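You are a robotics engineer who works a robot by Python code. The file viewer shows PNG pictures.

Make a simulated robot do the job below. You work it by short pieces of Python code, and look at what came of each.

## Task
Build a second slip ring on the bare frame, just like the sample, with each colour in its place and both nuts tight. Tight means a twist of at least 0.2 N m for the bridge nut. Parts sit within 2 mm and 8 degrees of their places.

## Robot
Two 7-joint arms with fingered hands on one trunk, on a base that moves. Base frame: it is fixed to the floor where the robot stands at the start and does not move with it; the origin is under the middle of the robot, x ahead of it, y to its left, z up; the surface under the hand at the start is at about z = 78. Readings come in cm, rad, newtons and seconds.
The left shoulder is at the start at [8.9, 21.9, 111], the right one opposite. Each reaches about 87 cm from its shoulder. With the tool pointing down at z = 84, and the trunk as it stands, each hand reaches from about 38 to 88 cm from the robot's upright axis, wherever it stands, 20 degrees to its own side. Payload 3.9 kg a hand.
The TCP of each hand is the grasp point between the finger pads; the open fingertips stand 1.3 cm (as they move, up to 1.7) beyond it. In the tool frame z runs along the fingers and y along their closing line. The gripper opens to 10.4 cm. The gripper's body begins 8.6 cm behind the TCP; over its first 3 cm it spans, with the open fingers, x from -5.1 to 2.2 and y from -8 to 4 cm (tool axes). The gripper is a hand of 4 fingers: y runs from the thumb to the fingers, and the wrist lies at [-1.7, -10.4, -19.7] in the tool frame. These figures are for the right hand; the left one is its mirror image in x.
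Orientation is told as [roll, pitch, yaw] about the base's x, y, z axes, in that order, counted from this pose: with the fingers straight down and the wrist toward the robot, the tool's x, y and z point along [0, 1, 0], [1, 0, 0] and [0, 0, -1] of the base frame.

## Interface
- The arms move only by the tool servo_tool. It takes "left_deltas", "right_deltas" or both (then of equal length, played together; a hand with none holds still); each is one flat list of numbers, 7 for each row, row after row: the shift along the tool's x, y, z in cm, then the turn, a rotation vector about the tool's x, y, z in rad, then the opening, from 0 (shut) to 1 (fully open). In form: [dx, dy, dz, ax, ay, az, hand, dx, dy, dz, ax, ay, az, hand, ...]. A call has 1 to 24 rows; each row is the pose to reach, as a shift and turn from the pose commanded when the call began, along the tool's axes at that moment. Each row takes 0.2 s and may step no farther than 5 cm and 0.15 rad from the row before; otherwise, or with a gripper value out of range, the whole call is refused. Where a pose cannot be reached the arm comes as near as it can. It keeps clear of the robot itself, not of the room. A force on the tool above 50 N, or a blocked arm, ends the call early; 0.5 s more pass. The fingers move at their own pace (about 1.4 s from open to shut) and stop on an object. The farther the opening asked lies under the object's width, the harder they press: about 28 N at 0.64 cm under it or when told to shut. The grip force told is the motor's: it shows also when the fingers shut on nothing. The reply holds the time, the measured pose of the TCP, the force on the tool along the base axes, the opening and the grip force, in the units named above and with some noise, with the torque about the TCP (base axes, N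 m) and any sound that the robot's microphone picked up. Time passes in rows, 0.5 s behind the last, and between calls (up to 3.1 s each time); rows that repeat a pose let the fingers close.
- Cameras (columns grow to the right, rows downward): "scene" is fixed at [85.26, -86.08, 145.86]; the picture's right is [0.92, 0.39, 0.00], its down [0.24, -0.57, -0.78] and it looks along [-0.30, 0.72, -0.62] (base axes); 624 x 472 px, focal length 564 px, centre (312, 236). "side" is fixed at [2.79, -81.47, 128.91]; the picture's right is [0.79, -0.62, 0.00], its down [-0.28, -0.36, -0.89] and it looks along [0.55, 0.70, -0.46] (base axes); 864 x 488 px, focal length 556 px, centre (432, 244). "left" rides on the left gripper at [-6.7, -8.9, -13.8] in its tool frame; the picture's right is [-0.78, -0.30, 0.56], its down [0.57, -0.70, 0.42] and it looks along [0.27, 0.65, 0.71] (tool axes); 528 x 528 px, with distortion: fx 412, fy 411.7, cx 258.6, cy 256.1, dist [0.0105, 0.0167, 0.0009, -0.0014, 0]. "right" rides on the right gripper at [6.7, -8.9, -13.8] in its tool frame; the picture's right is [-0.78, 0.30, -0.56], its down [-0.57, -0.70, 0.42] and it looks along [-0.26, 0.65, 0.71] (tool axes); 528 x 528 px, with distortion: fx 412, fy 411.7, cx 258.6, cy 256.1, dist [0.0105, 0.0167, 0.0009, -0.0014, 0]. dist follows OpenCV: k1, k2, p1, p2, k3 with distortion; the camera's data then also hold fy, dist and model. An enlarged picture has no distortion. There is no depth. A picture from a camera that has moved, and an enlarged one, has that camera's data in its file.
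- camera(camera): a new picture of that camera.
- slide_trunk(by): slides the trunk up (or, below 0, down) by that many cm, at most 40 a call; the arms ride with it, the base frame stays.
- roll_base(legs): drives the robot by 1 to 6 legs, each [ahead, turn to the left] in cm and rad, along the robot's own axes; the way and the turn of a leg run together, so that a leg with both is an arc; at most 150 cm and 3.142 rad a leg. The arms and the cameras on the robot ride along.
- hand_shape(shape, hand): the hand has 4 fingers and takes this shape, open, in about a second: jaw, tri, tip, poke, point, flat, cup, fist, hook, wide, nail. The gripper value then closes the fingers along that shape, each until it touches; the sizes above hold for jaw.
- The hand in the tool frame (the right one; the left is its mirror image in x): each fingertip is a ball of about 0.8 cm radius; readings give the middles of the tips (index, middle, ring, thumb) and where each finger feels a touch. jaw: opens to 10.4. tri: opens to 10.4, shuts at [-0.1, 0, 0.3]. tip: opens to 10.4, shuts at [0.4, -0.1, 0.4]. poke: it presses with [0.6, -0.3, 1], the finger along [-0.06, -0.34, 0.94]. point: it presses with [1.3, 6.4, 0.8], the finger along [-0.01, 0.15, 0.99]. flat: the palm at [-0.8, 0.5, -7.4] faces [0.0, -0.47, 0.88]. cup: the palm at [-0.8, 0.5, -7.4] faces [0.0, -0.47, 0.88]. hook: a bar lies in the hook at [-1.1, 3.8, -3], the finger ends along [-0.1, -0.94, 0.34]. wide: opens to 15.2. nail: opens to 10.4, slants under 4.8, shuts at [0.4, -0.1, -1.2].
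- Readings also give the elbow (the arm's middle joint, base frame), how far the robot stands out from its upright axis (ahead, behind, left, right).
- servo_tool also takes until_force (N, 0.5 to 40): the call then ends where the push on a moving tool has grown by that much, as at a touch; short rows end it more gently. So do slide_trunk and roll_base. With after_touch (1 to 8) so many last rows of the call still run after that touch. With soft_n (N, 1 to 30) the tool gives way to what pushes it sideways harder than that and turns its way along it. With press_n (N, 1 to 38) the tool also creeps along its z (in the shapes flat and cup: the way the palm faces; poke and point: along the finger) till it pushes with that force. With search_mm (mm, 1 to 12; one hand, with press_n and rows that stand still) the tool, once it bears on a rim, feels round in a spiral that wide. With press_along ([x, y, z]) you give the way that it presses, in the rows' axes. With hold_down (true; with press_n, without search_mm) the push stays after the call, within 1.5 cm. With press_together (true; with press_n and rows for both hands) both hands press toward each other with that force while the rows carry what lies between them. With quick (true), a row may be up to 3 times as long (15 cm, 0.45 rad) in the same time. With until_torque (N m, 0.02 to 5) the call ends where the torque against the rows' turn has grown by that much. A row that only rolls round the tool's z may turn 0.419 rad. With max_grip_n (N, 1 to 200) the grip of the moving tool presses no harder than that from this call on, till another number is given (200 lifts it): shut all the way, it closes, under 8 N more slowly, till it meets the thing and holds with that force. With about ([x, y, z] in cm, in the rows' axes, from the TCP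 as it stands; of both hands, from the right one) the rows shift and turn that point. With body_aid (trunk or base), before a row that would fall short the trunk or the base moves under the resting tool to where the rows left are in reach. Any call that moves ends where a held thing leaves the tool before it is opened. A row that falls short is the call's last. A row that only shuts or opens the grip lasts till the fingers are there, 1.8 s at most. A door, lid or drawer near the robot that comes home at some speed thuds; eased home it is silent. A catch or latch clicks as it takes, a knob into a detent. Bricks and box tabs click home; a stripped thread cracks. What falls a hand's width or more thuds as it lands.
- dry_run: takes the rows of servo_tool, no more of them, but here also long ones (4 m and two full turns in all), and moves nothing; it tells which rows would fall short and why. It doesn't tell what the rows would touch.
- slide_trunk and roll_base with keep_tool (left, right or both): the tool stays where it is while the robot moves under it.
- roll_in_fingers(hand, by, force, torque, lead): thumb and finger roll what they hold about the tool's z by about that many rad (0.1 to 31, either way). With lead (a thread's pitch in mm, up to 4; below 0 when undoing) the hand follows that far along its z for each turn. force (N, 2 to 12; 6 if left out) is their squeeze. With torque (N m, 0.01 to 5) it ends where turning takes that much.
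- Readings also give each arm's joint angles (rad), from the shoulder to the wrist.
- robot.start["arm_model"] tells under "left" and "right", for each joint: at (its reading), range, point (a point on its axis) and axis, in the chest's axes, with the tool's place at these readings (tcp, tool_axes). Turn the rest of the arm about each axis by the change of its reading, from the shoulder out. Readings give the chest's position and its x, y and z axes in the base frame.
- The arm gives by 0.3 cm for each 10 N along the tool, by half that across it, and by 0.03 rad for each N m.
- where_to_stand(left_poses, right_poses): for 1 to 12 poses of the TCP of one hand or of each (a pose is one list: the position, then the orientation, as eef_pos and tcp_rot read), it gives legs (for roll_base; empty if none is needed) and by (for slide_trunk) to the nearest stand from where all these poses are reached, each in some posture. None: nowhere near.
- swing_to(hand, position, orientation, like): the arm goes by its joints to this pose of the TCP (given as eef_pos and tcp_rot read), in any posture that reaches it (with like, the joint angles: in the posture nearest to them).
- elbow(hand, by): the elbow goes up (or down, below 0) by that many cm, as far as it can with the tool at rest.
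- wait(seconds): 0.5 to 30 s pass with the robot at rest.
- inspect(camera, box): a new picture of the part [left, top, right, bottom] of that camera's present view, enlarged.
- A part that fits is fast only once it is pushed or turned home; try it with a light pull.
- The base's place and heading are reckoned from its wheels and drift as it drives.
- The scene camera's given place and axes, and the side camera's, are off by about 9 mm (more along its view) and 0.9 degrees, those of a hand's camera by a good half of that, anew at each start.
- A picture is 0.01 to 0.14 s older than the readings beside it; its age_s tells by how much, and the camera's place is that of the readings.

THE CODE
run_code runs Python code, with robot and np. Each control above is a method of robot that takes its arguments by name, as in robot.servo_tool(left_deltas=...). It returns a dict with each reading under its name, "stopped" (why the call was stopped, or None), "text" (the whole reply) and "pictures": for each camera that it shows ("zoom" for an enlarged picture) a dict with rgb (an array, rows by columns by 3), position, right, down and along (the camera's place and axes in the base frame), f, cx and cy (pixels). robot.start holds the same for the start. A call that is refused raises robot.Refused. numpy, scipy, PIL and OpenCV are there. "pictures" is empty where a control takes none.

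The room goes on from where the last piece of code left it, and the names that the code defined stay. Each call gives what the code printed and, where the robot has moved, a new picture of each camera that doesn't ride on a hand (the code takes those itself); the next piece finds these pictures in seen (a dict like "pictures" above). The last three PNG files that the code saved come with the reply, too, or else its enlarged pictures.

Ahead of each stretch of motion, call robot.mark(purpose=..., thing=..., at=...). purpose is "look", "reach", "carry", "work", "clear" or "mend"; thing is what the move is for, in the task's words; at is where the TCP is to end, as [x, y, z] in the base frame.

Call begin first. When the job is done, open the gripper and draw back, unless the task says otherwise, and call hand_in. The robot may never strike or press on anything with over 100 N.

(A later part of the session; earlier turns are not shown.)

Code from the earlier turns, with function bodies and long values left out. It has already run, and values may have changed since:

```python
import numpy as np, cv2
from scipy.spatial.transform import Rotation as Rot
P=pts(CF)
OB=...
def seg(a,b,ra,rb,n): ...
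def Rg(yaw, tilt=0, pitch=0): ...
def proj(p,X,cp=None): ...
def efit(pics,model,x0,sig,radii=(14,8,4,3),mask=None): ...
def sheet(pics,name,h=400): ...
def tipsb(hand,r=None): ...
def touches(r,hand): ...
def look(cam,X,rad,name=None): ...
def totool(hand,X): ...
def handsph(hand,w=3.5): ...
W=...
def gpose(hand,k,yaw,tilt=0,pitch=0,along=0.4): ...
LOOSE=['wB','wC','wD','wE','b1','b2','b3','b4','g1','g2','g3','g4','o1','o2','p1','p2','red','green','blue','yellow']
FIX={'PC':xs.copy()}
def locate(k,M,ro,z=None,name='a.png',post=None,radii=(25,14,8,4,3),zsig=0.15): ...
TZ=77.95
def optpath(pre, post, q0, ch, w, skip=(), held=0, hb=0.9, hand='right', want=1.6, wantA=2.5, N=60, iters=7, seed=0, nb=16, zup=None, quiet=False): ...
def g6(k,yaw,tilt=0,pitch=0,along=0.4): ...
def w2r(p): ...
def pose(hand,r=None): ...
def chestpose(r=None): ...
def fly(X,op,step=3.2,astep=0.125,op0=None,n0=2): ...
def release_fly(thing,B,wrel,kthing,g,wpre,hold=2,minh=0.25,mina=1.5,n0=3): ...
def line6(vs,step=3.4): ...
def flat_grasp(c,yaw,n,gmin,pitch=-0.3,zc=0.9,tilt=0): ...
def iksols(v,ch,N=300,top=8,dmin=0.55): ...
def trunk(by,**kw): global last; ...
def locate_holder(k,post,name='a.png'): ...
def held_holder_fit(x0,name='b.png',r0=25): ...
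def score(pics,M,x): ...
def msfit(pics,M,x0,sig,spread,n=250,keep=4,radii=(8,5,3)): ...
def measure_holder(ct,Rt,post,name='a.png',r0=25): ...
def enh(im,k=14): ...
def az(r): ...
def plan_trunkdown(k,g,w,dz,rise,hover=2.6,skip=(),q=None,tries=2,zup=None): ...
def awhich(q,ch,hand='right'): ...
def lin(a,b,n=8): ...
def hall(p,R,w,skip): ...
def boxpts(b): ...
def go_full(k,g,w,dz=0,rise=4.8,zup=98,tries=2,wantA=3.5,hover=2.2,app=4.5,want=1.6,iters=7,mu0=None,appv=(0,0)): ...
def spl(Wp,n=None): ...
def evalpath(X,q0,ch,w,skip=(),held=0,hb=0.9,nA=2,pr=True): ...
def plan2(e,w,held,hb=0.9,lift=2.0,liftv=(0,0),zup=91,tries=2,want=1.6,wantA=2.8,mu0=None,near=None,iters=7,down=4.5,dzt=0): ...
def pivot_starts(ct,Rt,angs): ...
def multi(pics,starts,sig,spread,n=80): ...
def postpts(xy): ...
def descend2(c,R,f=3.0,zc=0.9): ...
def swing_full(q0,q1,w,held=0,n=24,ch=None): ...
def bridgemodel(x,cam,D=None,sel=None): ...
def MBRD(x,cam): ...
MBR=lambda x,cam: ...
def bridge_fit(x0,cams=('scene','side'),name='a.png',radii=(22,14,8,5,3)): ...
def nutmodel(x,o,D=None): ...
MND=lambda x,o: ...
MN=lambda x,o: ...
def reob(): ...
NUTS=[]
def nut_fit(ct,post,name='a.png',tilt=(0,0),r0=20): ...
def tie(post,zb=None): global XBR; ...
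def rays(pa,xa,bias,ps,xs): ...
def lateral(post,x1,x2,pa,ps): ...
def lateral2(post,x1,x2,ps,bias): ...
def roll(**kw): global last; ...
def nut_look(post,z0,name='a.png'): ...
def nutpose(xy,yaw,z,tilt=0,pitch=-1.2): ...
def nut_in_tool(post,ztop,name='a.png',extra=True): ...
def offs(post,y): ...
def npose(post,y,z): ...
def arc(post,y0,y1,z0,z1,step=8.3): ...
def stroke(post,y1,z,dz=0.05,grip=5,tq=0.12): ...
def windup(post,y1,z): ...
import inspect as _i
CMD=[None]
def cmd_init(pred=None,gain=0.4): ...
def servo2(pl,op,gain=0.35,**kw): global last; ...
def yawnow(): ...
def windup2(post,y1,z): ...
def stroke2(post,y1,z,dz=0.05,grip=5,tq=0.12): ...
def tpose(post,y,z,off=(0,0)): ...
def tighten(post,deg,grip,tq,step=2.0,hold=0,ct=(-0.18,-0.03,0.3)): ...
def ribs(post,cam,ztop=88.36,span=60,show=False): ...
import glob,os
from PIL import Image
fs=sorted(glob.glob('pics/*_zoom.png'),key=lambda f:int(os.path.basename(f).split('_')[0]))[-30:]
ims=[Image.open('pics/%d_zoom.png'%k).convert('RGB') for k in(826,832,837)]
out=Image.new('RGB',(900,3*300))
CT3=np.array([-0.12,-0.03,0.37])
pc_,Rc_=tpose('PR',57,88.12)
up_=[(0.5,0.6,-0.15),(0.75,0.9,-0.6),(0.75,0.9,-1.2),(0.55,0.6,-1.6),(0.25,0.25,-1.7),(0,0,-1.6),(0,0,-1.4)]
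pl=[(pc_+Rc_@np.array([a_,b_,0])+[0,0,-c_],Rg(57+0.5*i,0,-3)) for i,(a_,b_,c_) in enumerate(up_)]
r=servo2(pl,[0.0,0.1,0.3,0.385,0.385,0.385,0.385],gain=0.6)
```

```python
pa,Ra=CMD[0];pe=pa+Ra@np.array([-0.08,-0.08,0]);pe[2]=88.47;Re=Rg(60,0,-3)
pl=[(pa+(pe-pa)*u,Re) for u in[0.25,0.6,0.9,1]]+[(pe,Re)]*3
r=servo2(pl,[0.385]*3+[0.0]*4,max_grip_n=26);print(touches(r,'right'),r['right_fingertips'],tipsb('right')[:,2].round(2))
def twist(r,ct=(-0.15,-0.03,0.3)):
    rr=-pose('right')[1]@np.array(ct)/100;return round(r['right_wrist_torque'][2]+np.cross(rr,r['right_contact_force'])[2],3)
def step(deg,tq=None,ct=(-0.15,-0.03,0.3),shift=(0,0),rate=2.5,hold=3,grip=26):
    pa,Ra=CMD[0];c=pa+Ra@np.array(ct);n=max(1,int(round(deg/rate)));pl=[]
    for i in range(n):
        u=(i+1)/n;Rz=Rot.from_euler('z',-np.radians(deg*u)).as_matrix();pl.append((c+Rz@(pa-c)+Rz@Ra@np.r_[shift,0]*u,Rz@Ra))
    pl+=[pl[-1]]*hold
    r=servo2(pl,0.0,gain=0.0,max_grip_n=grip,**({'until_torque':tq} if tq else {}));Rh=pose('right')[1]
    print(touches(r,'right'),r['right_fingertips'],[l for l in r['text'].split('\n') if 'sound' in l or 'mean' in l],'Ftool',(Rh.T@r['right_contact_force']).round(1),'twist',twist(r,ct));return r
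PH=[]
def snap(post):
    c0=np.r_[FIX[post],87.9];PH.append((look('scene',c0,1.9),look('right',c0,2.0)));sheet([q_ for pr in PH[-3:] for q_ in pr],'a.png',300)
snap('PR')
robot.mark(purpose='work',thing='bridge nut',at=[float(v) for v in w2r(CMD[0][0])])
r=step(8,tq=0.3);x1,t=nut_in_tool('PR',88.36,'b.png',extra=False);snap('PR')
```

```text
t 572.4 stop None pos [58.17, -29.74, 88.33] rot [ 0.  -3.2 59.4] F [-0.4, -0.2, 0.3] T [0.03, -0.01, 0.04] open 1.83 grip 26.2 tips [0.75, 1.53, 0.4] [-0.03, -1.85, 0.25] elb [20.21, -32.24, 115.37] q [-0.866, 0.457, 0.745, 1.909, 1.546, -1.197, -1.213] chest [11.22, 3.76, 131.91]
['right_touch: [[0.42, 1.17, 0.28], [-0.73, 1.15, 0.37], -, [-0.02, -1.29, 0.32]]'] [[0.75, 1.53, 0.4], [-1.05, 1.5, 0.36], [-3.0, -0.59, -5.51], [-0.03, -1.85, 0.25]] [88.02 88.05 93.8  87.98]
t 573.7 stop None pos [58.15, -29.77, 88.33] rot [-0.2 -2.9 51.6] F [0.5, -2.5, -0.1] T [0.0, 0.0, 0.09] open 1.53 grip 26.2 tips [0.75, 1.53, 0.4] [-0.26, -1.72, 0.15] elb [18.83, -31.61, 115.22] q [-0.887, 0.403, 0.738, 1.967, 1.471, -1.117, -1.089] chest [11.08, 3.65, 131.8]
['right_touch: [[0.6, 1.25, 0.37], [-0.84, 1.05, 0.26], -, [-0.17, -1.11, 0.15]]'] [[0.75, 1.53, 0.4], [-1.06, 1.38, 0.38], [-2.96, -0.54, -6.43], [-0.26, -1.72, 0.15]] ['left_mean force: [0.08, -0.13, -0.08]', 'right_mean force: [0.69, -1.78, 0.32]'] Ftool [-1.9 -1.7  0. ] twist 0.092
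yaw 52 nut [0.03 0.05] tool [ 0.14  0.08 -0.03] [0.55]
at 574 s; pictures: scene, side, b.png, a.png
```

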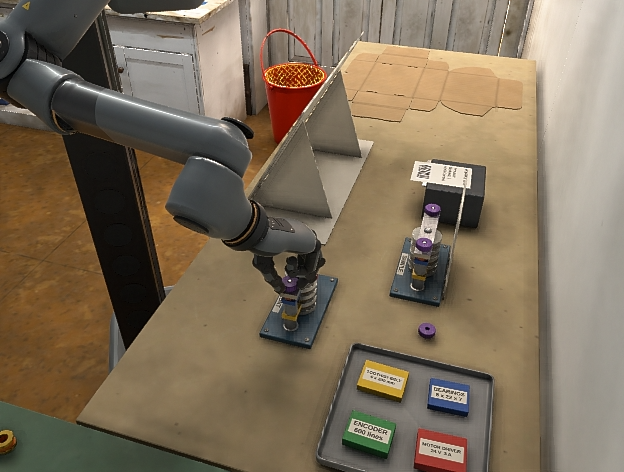

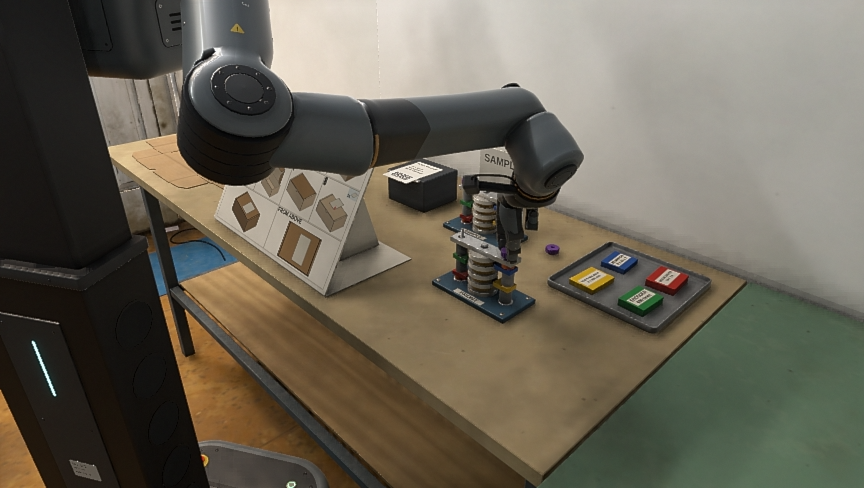

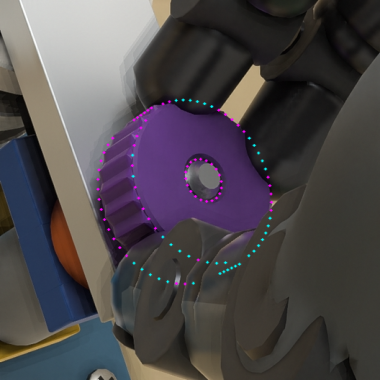

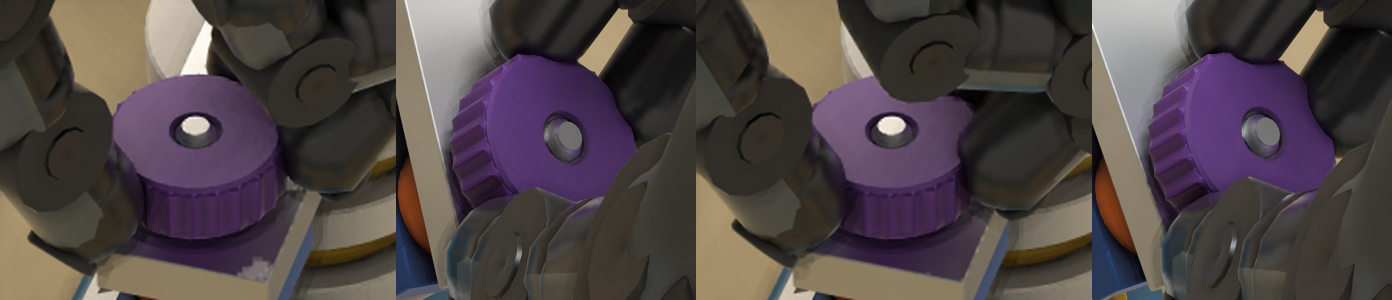

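```python
r=step(8,tq=0.22);x1,t=nut_in_tool('PR',88.36,'b.png',extra=False);snap('PR')
```

```text
t 575.0 stop None pos [58.15, -29.73, 88.3] rot [-0.2 -2.9 43.8] F [0.3, -2.3, 0.3] T [-0.01, 0.01, 0.13] open 1.57 grip 25.8 tips [0.79, 1.6, 0.26] [0.11, -1.69, 0.25] elb [17.46, -30.25, 115.13] q [-0.901, 0.349, 0.726, 2.018, 1.384, -1.045, -0.955] chest [11.04, 3.68, 131.8]
['right_touch: [[0.62, 1.11, 0.26], [-0.75, 0.99, 0.29], -, [0.15, -1.03, 0.3]]'] [[0.79, 1.6, 0.26], [-1.06, 1.38, 0.38], [-2.96, -0.34, -6.41], [0.11, -1.69, 0.25]] ['left_mean force: [0.13, 0.12, -0.04]', 'right_mean force: [-0.06, -1.51, 0.52]'] Ftool [-1.9 -1.4 -0.4] twist 0.132
yaw 44 nut [0.03 0.06] tool [ 0.13  0.05 -0.06] [0.75]
at 575 s; pictures: scene, side, b.png, a.png
```

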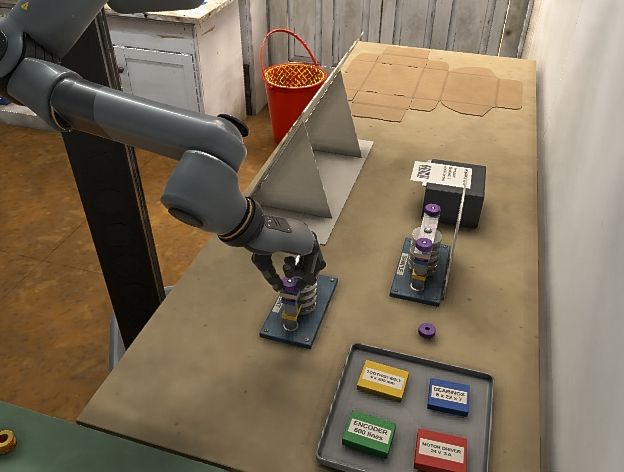

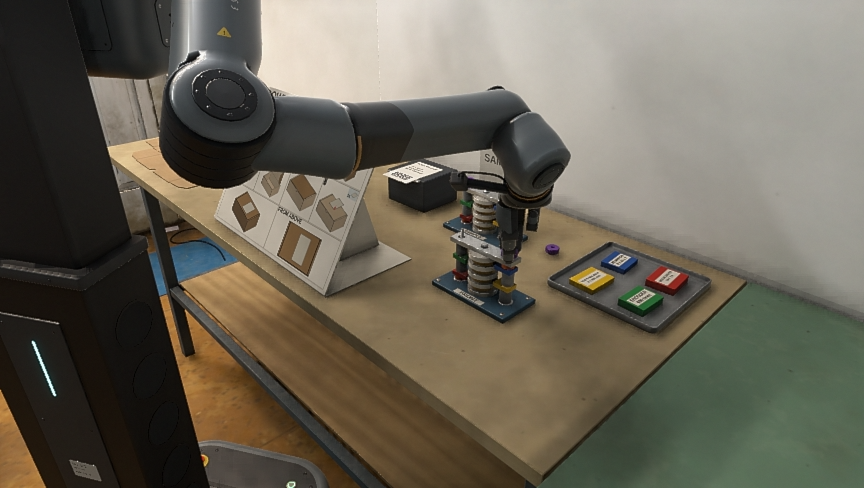

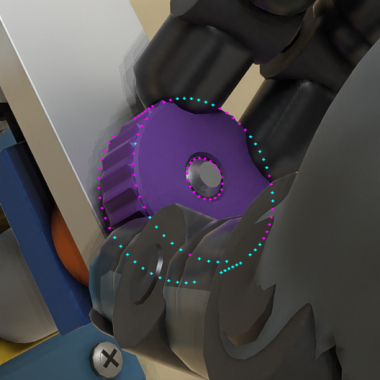

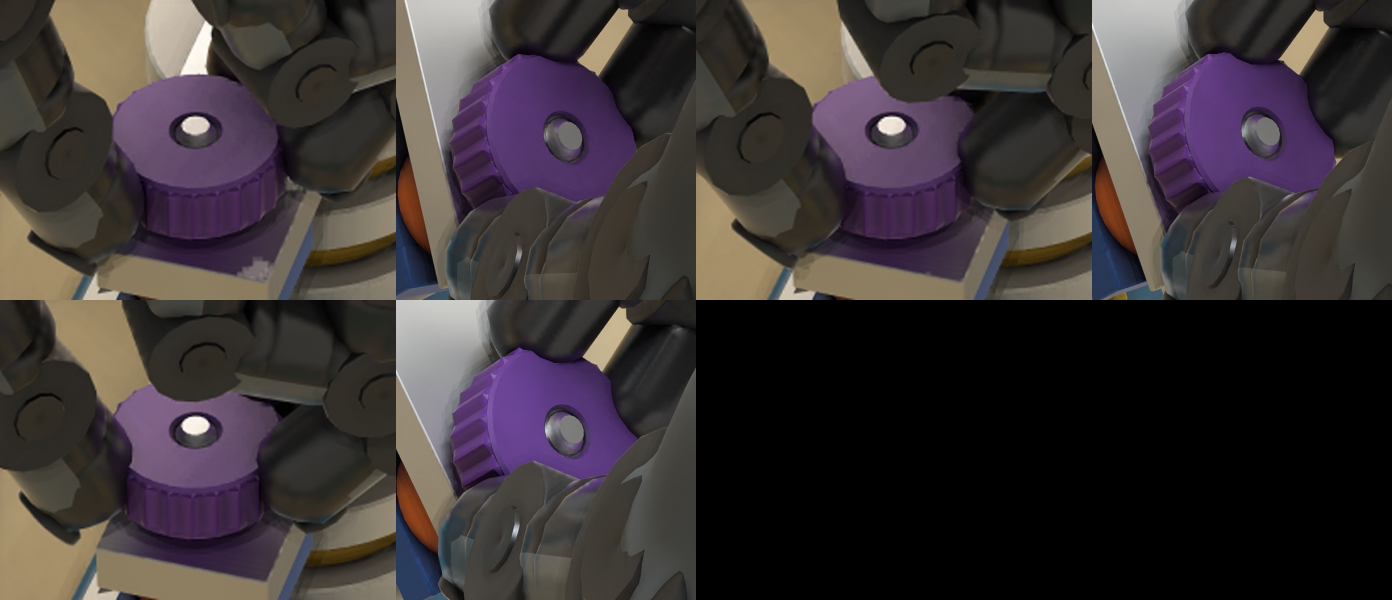

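```python
for i in range(4):
    r=robot.wait(seconds=0.5);last=r;print(r['time'],r['right_wrist_torque'],r['right_contact_force'],r['right_fingertips'][0],r['right_fingertips'][1],r['right_fingertips'][3],r['right_gripper_force'],touches(r,'right'))
for ps in PH:
    p=ps[0];import scipy.ndimage as nd
    A=np.radians(np.arange(-95,-35,0.5));c0=np.r_[FIX['PR'],88.36];prof=0
    for dz in np.linspace(0.25,0.7,8):
        uv=proj(p,np.c_[c0[0]+1.28*np.cos(A),c0[1]+1.28*np.sin(A),np.full(len(A),88.36-dz)]);prof=prof+nd.map_coordinates(p['rgb'].astype(float).sum(2),[uv[:,1],uv[:,0]],order=1)
    l=np.log(prof);d=(l-nd.gaussian_filter1d(l,14))*np.hanning(len(A));z_=(d*np.exp(-24j*A)).sum();print(round(abs(z_),3),round(-np.degrees(np.angle(z_))/24,2))
```

```text
575.5 [-0.01, 0.0, 0.09] [0.0, -1.4, 0.7] [0.79, 1.6, 0.26] [-1.06, 1.38, 0.38] [0.11, -1.69, 0.25] 26.3 ['right_touch: [[0.61, 1.12, 0.36], [-0.87, 0.94, 0.23], -, [0.05, -1.2, 0.24]]']
576.0 [-0.02, -0.02, 0.1] [-0.4, -1.6, -0.1] [0.79, 1.6, 0.26] [-1.06, 1.38, 0.38] [0.1, -1.71, 0.28] 26.1 ['right_touch: [[0.58, 1.03, 0.33], [-0.76, 0.94, 0.29], -, [0.08, -1.02, 0.27]]']
576.5 [-0.03, -0.01, 0.08] [0.7, -2.2, 0.5] [0.79, 1.6, 0.26] [-1.06, 1.38, 0.38] [0.1, -1.71, 0.28] 25.5 ['right_touch: [[0.61, 1.12, 0.27], [-0.8, 1.01, 0.31], -, [0.06, -1.05, 0.3]]']
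577.0 [-0.04, 0.01, 0.06] [-0.8, -2.0, 0.7] [0.79, 1.6, 0.26] [-1.06, 1.38, 0.38] [-0.02, -1.71, 0.26] 25.8 ['right_touch: [[0.57, 1.13, 0.3], [-0.76, 0.96, 0.37], -, [0.02, -1.1, 0.24]]']
1.169 6.95
1.176 6.43
1.673 3.44
at 577 s; pictures: scene, side
```

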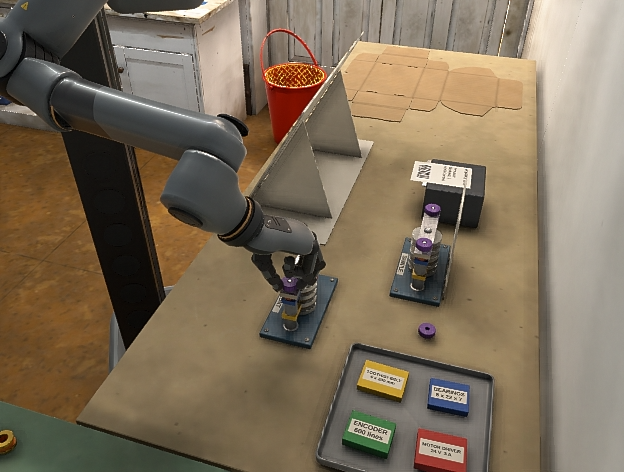

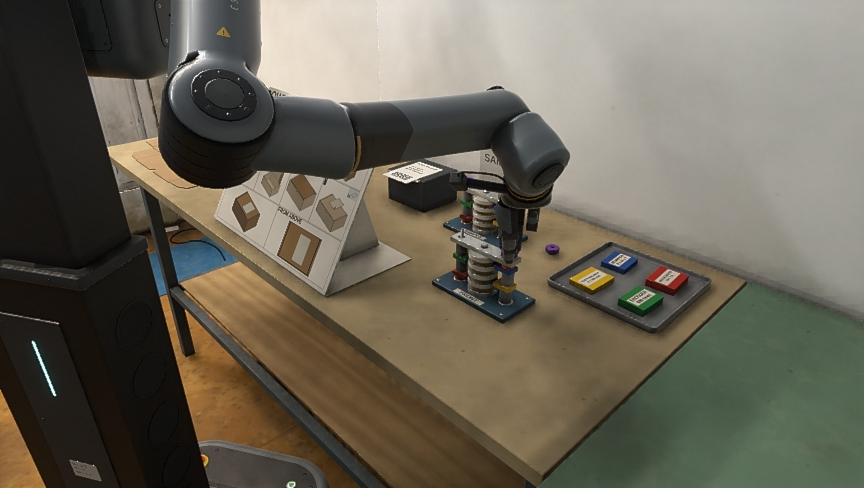

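```python
def phase(p,post,a0=-95,a1=-35):
    A=np.radians(np.arange(a0,a1,0.5));c0=np.r_[FIX[post],88.36];prof=0
    for dz in np.linspace(0.25,0.7,8):
        uv=proj(p,np.c_[c0[0]+1.28*np.cos(A),c0[1]+1.28*np.sin(A),np.full(len(A),88.36-dz)]);prof=prof+nd.map_coordinates(p['rgb'].astype(float).sum(2),[uv[:,1],uv[:,0]],order=1)
    l=np.log(prof);d=(l-nd.gaussian_filter1d(l,14))*np.hanning(len(A));z_=(d*np.exp(-24j*A)).sum();return round(abs(z_),2),round(-np.degrees(np.angle(z_))/24,2)
r=step(36,tq=0.2,ct=(-0.05,-0.03,0.3),shift=(-0.08,0),rate=6,hold=0,grip=28);x1,t=nut_in_tool('PR',88.36,'b.png',extra=False);snap('PR');print(phase(PH[-1][0],'PR'))
```

```text
t 578.5 stop stopped in row 4 (right hand): the torque grew by the amount asked; the commanded pose is now the measured one pos [58.04, -29.46, 88.42] rot [-0.1 -3.1 24.2] F [-1.1, 0.2, 0.5] T [0.02, -0.04, 0.29] open 1.45 grip 27.4 tips [0.84, 1.48, 0.29] [-0.3, -1.6, 0.12] elb [14.63, -27.34, 113.65] q [-0.911, 0.194, 0.677, 2.133, 1.072, -0.904, -0.578] chest [11.18, 3.72, 131.91]
['right_touch: [[0.48, 1.16, 0.31], [-0.76, 1.16, 0.42], -, [-0.24, -1.07, 0.19]]'] [[0.84, 1.48, 0.29], [-1.11, 1.56, 0.45], [-2.96, -0.34, -6.41], [-0.3, -1.6, 0.12]] [] Ftool [ 0.6 -0.9 -0.5] twist 0.291
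yaw 25 nut [0.13 0.24] tool [-0.03  0.15  0.07] [0.67]
(np.float64(2.8), np.float64(1.66))
at 579 s; pictures: scene, side, b.png, a.png
```

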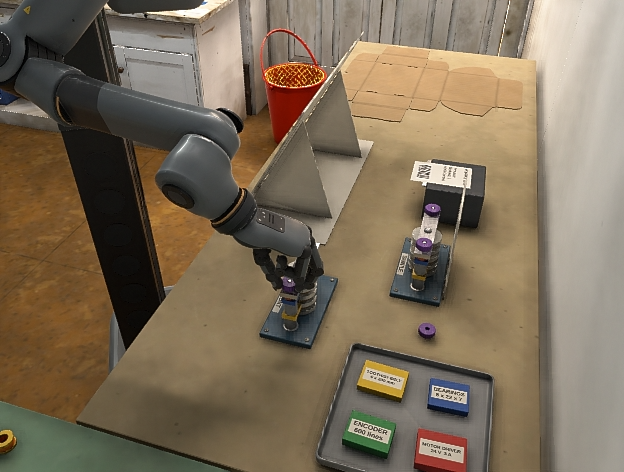

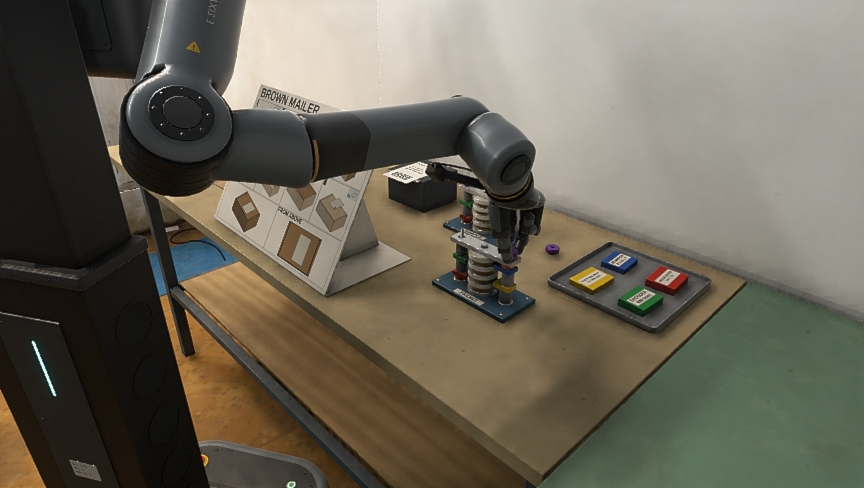

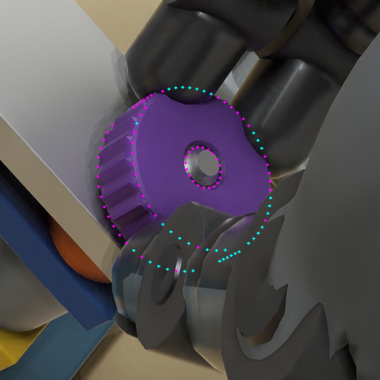

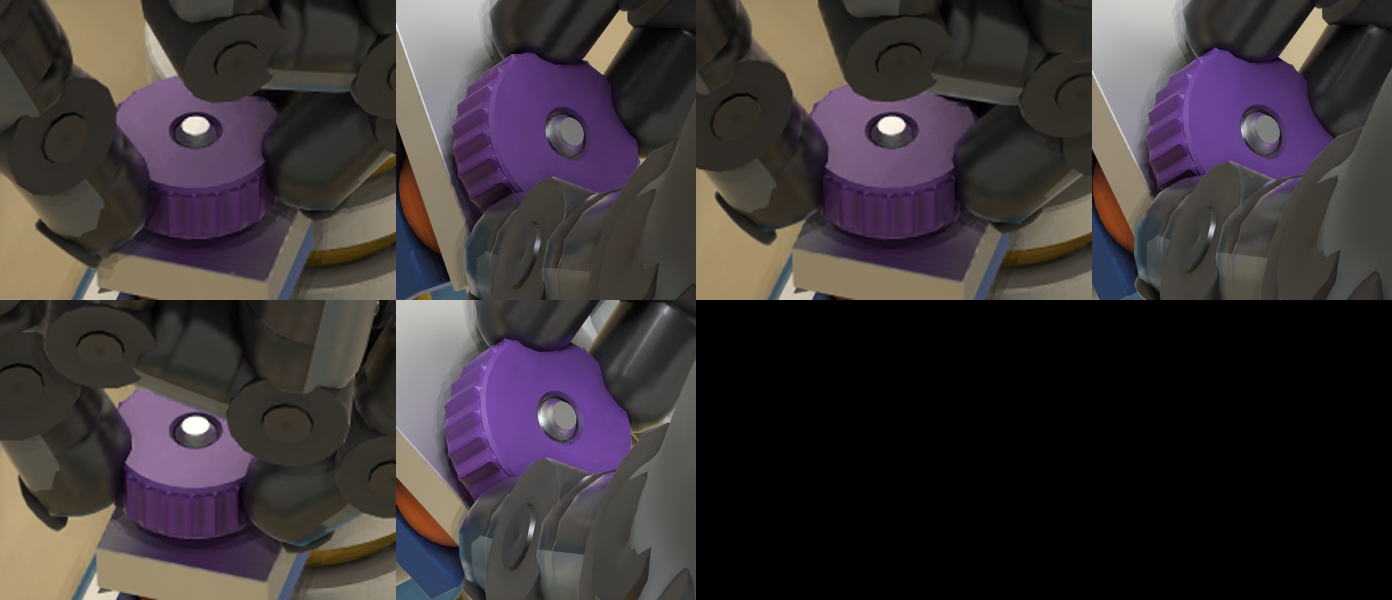

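```python
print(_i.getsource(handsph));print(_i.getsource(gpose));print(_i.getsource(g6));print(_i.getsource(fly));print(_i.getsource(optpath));print({k:np.round(np.ravel(v[0]),1).tolist() for k,v in OB.items()});print(NUTS,LOOSE,P['p2'],W.get('p2'))
```

```text
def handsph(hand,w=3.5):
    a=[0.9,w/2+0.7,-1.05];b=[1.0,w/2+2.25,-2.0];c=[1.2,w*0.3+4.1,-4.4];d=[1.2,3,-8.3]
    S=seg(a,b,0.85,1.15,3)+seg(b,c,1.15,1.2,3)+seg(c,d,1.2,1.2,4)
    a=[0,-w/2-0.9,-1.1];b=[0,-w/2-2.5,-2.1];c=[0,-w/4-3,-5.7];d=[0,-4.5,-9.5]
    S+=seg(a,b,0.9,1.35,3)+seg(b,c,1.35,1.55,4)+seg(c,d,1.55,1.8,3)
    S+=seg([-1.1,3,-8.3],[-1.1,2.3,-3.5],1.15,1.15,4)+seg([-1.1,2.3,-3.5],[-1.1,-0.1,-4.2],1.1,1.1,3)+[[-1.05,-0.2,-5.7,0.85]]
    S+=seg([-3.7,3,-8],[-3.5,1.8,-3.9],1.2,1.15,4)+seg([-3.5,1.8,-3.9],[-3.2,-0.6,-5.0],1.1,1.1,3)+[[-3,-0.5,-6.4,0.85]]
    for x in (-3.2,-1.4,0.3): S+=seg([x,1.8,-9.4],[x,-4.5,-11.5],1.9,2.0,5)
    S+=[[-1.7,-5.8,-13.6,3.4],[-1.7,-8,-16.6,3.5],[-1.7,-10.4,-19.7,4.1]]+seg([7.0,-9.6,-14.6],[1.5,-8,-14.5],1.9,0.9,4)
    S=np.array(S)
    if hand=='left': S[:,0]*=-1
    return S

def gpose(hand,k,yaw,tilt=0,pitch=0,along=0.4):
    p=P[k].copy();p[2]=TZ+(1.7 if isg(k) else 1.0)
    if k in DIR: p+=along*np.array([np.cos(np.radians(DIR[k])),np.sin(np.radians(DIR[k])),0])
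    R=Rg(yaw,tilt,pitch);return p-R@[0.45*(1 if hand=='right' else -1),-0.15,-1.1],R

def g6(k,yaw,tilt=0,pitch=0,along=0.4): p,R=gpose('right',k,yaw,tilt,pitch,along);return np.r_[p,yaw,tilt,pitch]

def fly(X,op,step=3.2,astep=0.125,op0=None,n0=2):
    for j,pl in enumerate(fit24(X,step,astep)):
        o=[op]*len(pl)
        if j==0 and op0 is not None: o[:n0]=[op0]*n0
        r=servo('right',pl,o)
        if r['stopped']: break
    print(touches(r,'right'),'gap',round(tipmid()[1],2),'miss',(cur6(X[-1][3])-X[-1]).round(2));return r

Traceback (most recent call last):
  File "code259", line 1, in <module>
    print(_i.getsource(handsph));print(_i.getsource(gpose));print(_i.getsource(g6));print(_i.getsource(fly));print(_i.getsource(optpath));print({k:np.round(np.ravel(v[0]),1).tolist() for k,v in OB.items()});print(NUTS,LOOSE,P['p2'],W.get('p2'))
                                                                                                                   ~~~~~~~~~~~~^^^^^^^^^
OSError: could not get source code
at 579 s; pictures: none, as the robot has not moved
```

```python
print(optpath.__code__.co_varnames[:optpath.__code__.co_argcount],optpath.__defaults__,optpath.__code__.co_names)
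print({k:np.round(np.ravel(v[0]),1).tolist() for k,v in OB.items()});print(NUTS,LOOSE,P['p2'],W.get('p2'))
_handsph_nail=handsph
def handsph(hand,w=3.5):
    S=[]
    for x0,x1_ in((0.87,1.2),(-1.06,-1.1)):
        a=[x0,w/2+0.75,0.45];b=[(x0+x1_)/2,w/2+2.0,-1.5];c=[x1_,w*0.35+3.5,-4.3];d=[x1_,3,-8.3]
        S+=seg(a,b,1.0,1.15,3)+seg(b,c,1.15,1.2,3)+seg(c,d,1.2,1.2,4)
    a=[0,-w/2-0.9,0.28];b=[0,-w/2-2.0,-1.8];c=[0,-w/4-3,-5.7];d=[0,-4.5,-9.5]
    S+=seg(a,b,1.05,1.35,3)+seg(b,c,1.35,1.55,4)+seg(c,d,1.55,1.8,3)
    S+=seg([-3.7,3,-8],[-3.5,1.8,-3.9],1.2,1.15,4)+seg([-3.5,1.8,-3.9],[-3.2,-0.6,-5.0],1.1,1.1,3)+[[-3,-0.5,-6.4,0.85]]
    for x in (-3.2,-1.4,0.3): S+=seg([x,1.8,-9.4],[x,-4.5,-11.5],1.9,2.0,5)
    S+=[[-1.7,-5.8,-13.6,3.4],[-1.7,-8,-16.6,3.5],[-1.7,-10.4,-19.7,4.1]]+seg([7.0,-9.6,-14.6],[1.5,-8,-14.5],1.9,0.9,4)
    S=np.array(S)
    if hand=='left': S[:,0]*=-1
    return S
if 'PR' not in NUTS: NUTS.append('PR')
reob()
def t6(xy,yaw,z): R=Rg(yaw,0,-3);return np.r_[np.r_[xy,z]-R@CT3,yaw,0,-3]
ch=chestpose()
for y in range(-20,181,15):
    g=t6(P['p2'][:2],y,TZ+1.1);e=t6(FIX['PL'],y,88.1)
    print(y,hall(g[:3],Rg(*g[3:]),4.0,('table','p2'))[:2],'|',hall(e[:3],Rg(*e[3:]),4.0,('bridge','PL','stackPL'))[:2])
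```

```text
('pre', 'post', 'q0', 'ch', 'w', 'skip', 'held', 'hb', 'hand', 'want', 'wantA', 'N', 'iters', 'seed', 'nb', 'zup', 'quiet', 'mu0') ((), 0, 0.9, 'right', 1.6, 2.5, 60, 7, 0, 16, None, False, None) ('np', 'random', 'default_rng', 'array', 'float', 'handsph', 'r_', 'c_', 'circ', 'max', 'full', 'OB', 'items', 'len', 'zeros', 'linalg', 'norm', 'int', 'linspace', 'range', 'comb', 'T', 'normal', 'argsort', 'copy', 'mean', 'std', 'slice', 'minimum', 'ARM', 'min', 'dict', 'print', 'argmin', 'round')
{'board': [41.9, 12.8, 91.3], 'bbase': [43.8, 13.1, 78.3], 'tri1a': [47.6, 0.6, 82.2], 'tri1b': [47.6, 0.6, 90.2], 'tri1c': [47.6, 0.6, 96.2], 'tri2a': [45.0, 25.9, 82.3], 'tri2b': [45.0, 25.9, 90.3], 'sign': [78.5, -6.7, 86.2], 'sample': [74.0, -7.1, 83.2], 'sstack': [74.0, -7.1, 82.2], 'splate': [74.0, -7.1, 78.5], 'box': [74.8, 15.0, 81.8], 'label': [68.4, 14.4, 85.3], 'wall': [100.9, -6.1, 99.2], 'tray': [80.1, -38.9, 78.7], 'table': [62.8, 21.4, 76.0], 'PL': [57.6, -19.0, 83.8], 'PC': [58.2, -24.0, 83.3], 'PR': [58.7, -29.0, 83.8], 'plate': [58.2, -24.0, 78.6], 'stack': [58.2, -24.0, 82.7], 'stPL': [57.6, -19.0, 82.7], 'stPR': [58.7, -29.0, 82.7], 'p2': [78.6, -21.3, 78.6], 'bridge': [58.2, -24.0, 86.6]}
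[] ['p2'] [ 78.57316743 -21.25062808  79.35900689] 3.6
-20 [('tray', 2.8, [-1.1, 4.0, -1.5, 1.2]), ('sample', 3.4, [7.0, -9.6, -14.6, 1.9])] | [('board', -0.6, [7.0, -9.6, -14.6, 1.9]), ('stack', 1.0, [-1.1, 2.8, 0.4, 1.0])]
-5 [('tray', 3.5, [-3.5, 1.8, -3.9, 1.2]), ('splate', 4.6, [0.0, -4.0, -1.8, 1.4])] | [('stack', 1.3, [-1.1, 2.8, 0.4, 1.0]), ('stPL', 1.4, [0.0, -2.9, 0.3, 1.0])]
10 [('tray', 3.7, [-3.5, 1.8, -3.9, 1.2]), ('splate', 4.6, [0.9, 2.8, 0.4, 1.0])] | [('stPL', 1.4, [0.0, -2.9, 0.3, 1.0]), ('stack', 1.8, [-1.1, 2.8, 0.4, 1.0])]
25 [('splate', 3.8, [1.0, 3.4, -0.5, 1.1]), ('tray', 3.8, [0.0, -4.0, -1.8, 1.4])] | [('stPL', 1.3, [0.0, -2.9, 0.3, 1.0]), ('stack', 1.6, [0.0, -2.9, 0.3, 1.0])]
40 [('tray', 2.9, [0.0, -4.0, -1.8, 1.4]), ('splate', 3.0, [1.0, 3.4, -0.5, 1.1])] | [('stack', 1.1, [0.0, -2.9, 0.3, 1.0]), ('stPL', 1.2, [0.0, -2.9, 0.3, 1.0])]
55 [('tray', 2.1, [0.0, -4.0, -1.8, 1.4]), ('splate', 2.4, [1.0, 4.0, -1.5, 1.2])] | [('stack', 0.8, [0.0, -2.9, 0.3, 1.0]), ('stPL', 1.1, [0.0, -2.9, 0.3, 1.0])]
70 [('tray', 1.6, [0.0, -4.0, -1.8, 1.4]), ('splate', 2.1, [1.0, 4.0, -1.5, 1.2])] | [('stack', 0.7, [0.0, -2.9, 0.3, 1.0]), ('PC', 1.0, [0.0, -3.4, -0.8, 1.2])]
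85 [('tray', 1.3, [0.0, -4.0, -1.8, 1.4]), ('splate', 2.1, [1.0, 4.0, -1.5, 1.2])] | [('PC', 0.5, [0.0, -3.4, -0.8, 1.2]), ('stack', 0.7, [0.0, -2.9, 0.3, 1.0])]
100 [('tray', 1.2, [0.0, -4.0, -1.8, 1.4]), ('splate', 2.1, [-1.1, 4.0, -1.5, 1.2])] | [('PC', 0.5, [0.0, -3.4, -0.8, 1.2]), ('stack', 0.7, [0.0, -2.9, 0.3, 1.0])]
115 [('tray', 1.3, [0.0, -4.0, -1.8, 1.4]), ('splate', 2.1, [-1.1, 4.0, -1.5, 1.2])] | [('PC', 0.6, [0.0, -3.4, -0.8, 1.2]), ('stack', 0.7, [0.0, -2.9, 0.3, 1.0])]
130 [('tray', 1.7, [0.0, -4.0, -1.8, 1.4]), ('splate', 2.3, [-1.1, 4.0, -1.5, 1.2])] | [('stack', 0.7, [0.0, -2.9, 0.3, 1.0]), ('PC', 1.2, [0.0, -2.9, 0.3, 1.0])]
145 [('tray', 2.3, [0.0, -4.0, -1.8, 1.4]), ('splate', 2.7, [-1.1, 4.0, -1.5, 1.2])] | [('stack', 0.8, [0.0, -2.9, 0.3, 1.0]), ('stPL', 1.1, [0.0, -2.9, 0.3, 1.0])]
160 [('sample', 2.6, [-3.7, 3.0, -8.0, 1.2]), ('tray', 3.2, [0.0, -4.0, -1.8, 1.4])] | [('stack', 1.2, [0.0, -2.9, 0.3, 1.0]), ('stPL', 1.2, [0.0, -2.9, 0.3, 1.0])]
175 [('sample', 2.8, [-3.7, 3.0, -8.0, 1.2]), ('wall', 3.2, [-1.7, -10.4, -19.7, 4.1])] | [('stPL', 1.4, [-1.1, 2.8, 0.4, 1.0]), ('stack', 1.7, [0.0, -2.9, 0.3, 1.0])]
at 579 s; pictures: none, as the robot has not moved
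```

```python
Bs={}
for y in(25,50):
    g=t6(P['p2'][:2],y,TZ+1.1);Bs[y]=(go_full('p2',g,4.0,rise=2.4,zup=94,tries=2,hover=2.4,app=4.5),g)
    print(Bs[y][0]['X'].round(0)[::4]);print(Bs[y][0]['hc'].round(1))
```

```text
0 [25.  0. -3.] cost 68 hand 1.6 arm 6.0 [('nutPR', 9.3, 15), ('PL', 9.4, 10)] lim 0.24 err 0.0 zmax 92 [-0.26  0.45  0.48  1.46  0.82 -0.81 -0.47]
[[ 59. -29.  88.  25.  -0.  -3.]
 [ 60. -28.  92.  24.  -1.  -3.]
 [ 66. -26.  91.  25.  -0.  -3.]
 [ 74. -23.  88.  26.   1.  -3.]
 [ 79. -21.  84.  25.   0.  -3.]]
[0.3 1.3 1.6 1.7 1.8 1.8 1.8 2.1 3.2 4.4 5.9 6.  5.9 5.3 5.  4.9 5.  4.4]
0 [50.  0. -3.] cost 70 hand 1.6 arm 6.0 [('nutPR', 10.9, 9), ('PR', 11.0, 9)] lim 0.24 err 0.0 zmax 92 [-0.2   0.63  0.46  1.27  1.26 -0.99 -1.05]
[[ 59. -29.  88.  25.  -0.  -3.]
 [ 60. -28.  92.  27.  -0.  -3.]
 [ 66. -26.  91.  35.  -0.  -3.]
 [ 75. -22.  88.  44.   0.  -3.]
 [ 78. -21.  84.  50.   0.  -3.]]
[0.3 1.3 1.6 1.8 2.  2.1 2.2 2.6 3.8 5.2 6.  5.3 4.5 3.9 3.4 3.2 3.2 3.2]
at 579 s; pictures: none, as the robot has not moved
```

```python
B,g=Bs[50]
r=release_fly('bridge nut',B,4.0,'second bridge nut',g,4.0,hold=2,n0=3)
x=locate('p2',MN,1.5,z=79.35,zsig=0.03,post='PR')
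```

```text
t 583.0 stop None pos [77.91, -22.02, 81.83] rot [ 0.1 -2.9 49.4] F [-0.2, 0.4, 0.2] T [-0.06, 0.04, -0.01] open 4.15 grip 0.1 tips [0.91, 2.73, 0.4] [-0.1, -2.94, 0.2] elb [37.73, -27.71, 110.58] q [-0.264, 0.679, 0.445, 1.358, 1.295, -0.993, -0.974] chest [11.21, 3.75, 131.9]
[] gap 4.16 miss [-0.02  0.05  0.01  0.03  0.06  0.08]
q [-0.26  0.68  0.44  1.36  1.3  -0.99 -0.97] elbow [ 39. -27. 110.] arm 12.8 lim 0.89 [[0.91, 2.73, 0.4], [-1.15, 2.78, 0.44], [-2.98, -0.73, -5.38], [-0.1, -2.94, 0.2]]
p2 [ 7.8683e+01 -2.1157e+01  7.9348e+01  0.0000e+00 -0.0000e+00  0.0000e+00
  1.0000e-03] [0.75] was [ 78.57 -21.25  79.36]
at 583 s; pictures: scene, side, a.png
```

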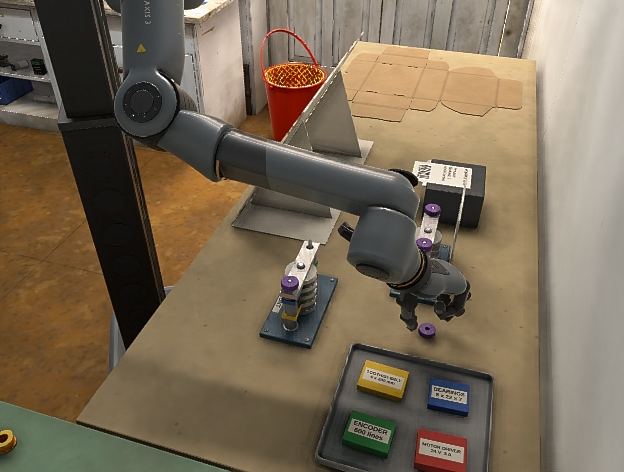

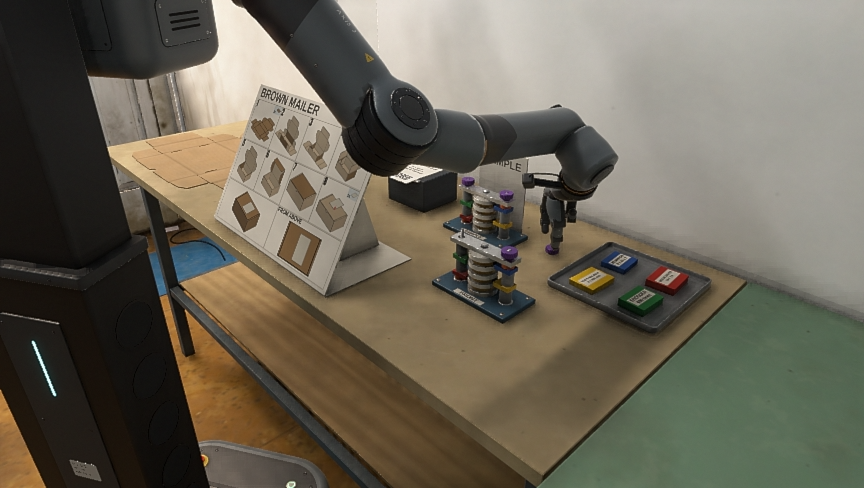

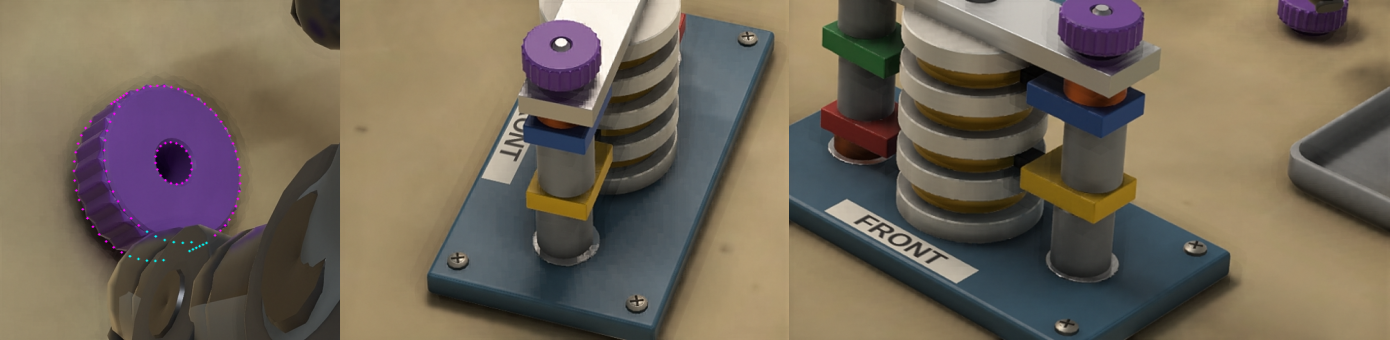

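```python
h,Rh=pose('right');cmd_init((B['X'][-1][:3],Rg(*B['X'][-1][3:])),0.5)
Re=Rg(50,0,-3);tn=totool('right',np.r_[x[:2],TZ+1.03]);print(tn)
pa=CMD[0][0];pe=pa+Rh@tn-Re@np.array([0.0,0.12,0.37]);print(pa,pe)
pl=[(np.r_[(pa+(pe-pa)*min(1,u*1.6))[:2],(pa+(pe-pa)*u)[2]],Re) for u in[0.15,0.35,0.55,0.72,0.86,0.95,1.0]]
r=servo2(pl,3.9/10.4,until_force=3);print(touches(r,'right'),(tipsb('right')[:,2]-TZ).round(2))
a=look('right',np.r_[x[:2],79.2],2.6);xx,q=efit([a],MN,np.r_[x[:3],0,0,0,0],[.5,.5,0.01,1e-4,1e-4,0.002,0.03],radii=(14,8,4,3));print(totool('right',xx[:3]).round(2),q)
sheet([a,look('scene',np.r_[x[:2],79.2],3.5)],'a.png',380)
```

```text
[-0.19272463 -0.03980851  2.85148715]
[ 78.47894342 -21.1405612   81.8255315 ] [ 78.60282941 -21.28822083  79.33874412]
t 584.9 stop None pos [78.2, -22.3, 79.47] rot [ 0.1 -2.9 49.4] F [0.1, 0.5, 3.0] T [-0.05, 0.06, 0.0] open 4.03 grip 0.0 tips [0.84, 2.83, 0.4] [0.06, -2.84, 0.12] elb [39.11, -26.64, 109.89] q [-0.211, 0.672, 0.426, 1.248, 1.311, -0.969, -1.051] chest [11.15, 3.77, 131.91]
['right_touch: [-, -, -, [0.41, -3.26, 1.37]]'] [1.26 1.22 6.85 1.26]
[0.1  0.18 0.13] [0.77]
at 585 s; pictures: scene, side, a.png
```

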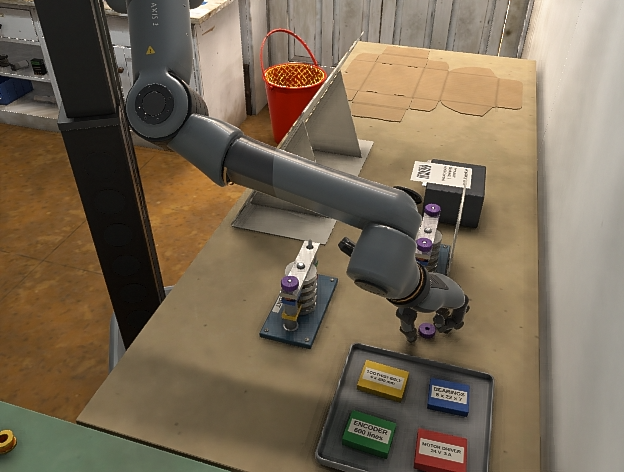

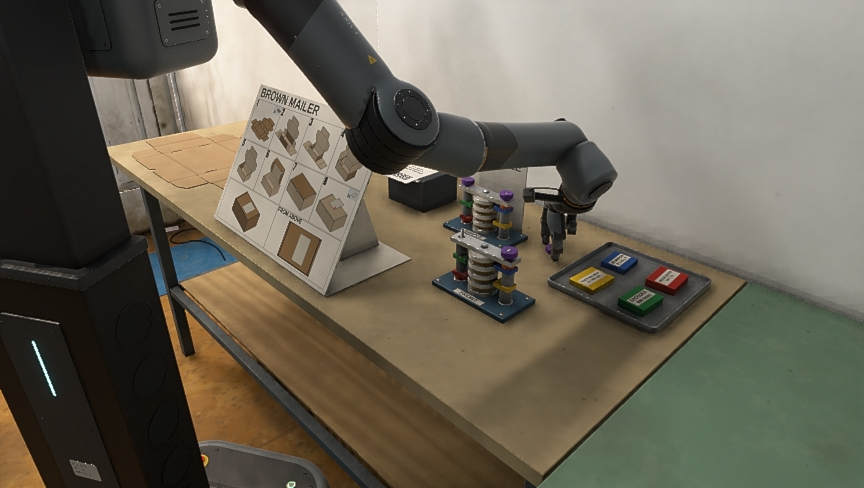

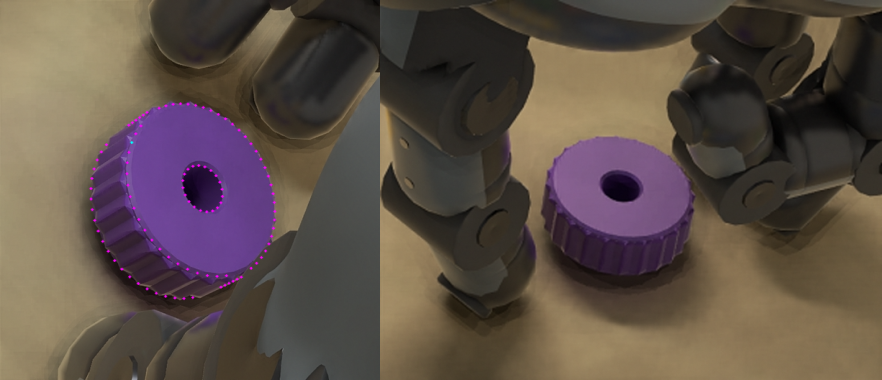

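```python
pa,Ra=CMD[0];th=np.array([0,-2.4,1.37]);Re=Rg(50,0,-1.2)
pa_c=pe.copy();CMD[0]=(pa_c,Rg(50,0,-3))
pb=pa_c+Rg(50,0,-3)@th-Re@th+Re@np.array([0.1,0.04,0]);pb[2]-=0.03
r=servo2([((pa_c+pb)/2,Rg(50,0,-2.1)),(pb,Re),(pb,Re),(pb,Re)],[0.3,0.0,0,0],max_grip_n=7,gain=0.2);print(touches(r,'right'),r['right_fingertips'],(tipsb('right')[:,2]-TZ).round(2))
a=look('right',np.r_[x[:2],79.2],2.6);xx,q=efit([a],MN,np.r_[x[:3],0,0,0,0],[.5,.5,0.01,1e-4,1e-4,0.002,0.03],radii=(14,8,4,3));print(totool('right',xx[:3]).round(2),q)
sheet([a,look('scene',np.r_[x[:2],79.0],2.8),look('side',np.r_[x[:2],79.0],2.8)],'a.png',380)
```

```text
t 586.2 stop None pos [78.15, -22.18, 79.15] rot [ 0.1 -1.  49.4] F [-0.8, 0.0, 0.5] T [0.03, -0.03, 0.03] open 2.58 grip 3.6 tips [0.89, 1.94, 0.4] [0.03, -1.69, 0.2] elb [39.13, -26.89, 110.41] q [-0.208, 0.677, 0.405, 1.257, 1.276, -0.969, -1.012] chest [11.19, 3.76, 131.9]
['right_touch: [[0.49, 1.43, 0.28], [-0.7, 1.29, 0.25], -, [0.17, -1.08, 0.44]]'] [[0.89, 1.94, 0.4], [-1.08, 1.92, 0.37], [-2.94, -0.69, -6.18], [0.03, -1.69, 0.2]] [0.83 0.86 7.36 0.97]
[ 0.05  0.35 -0.19] [0.77]
at 586 s; pictures: scene, side, a.png
```

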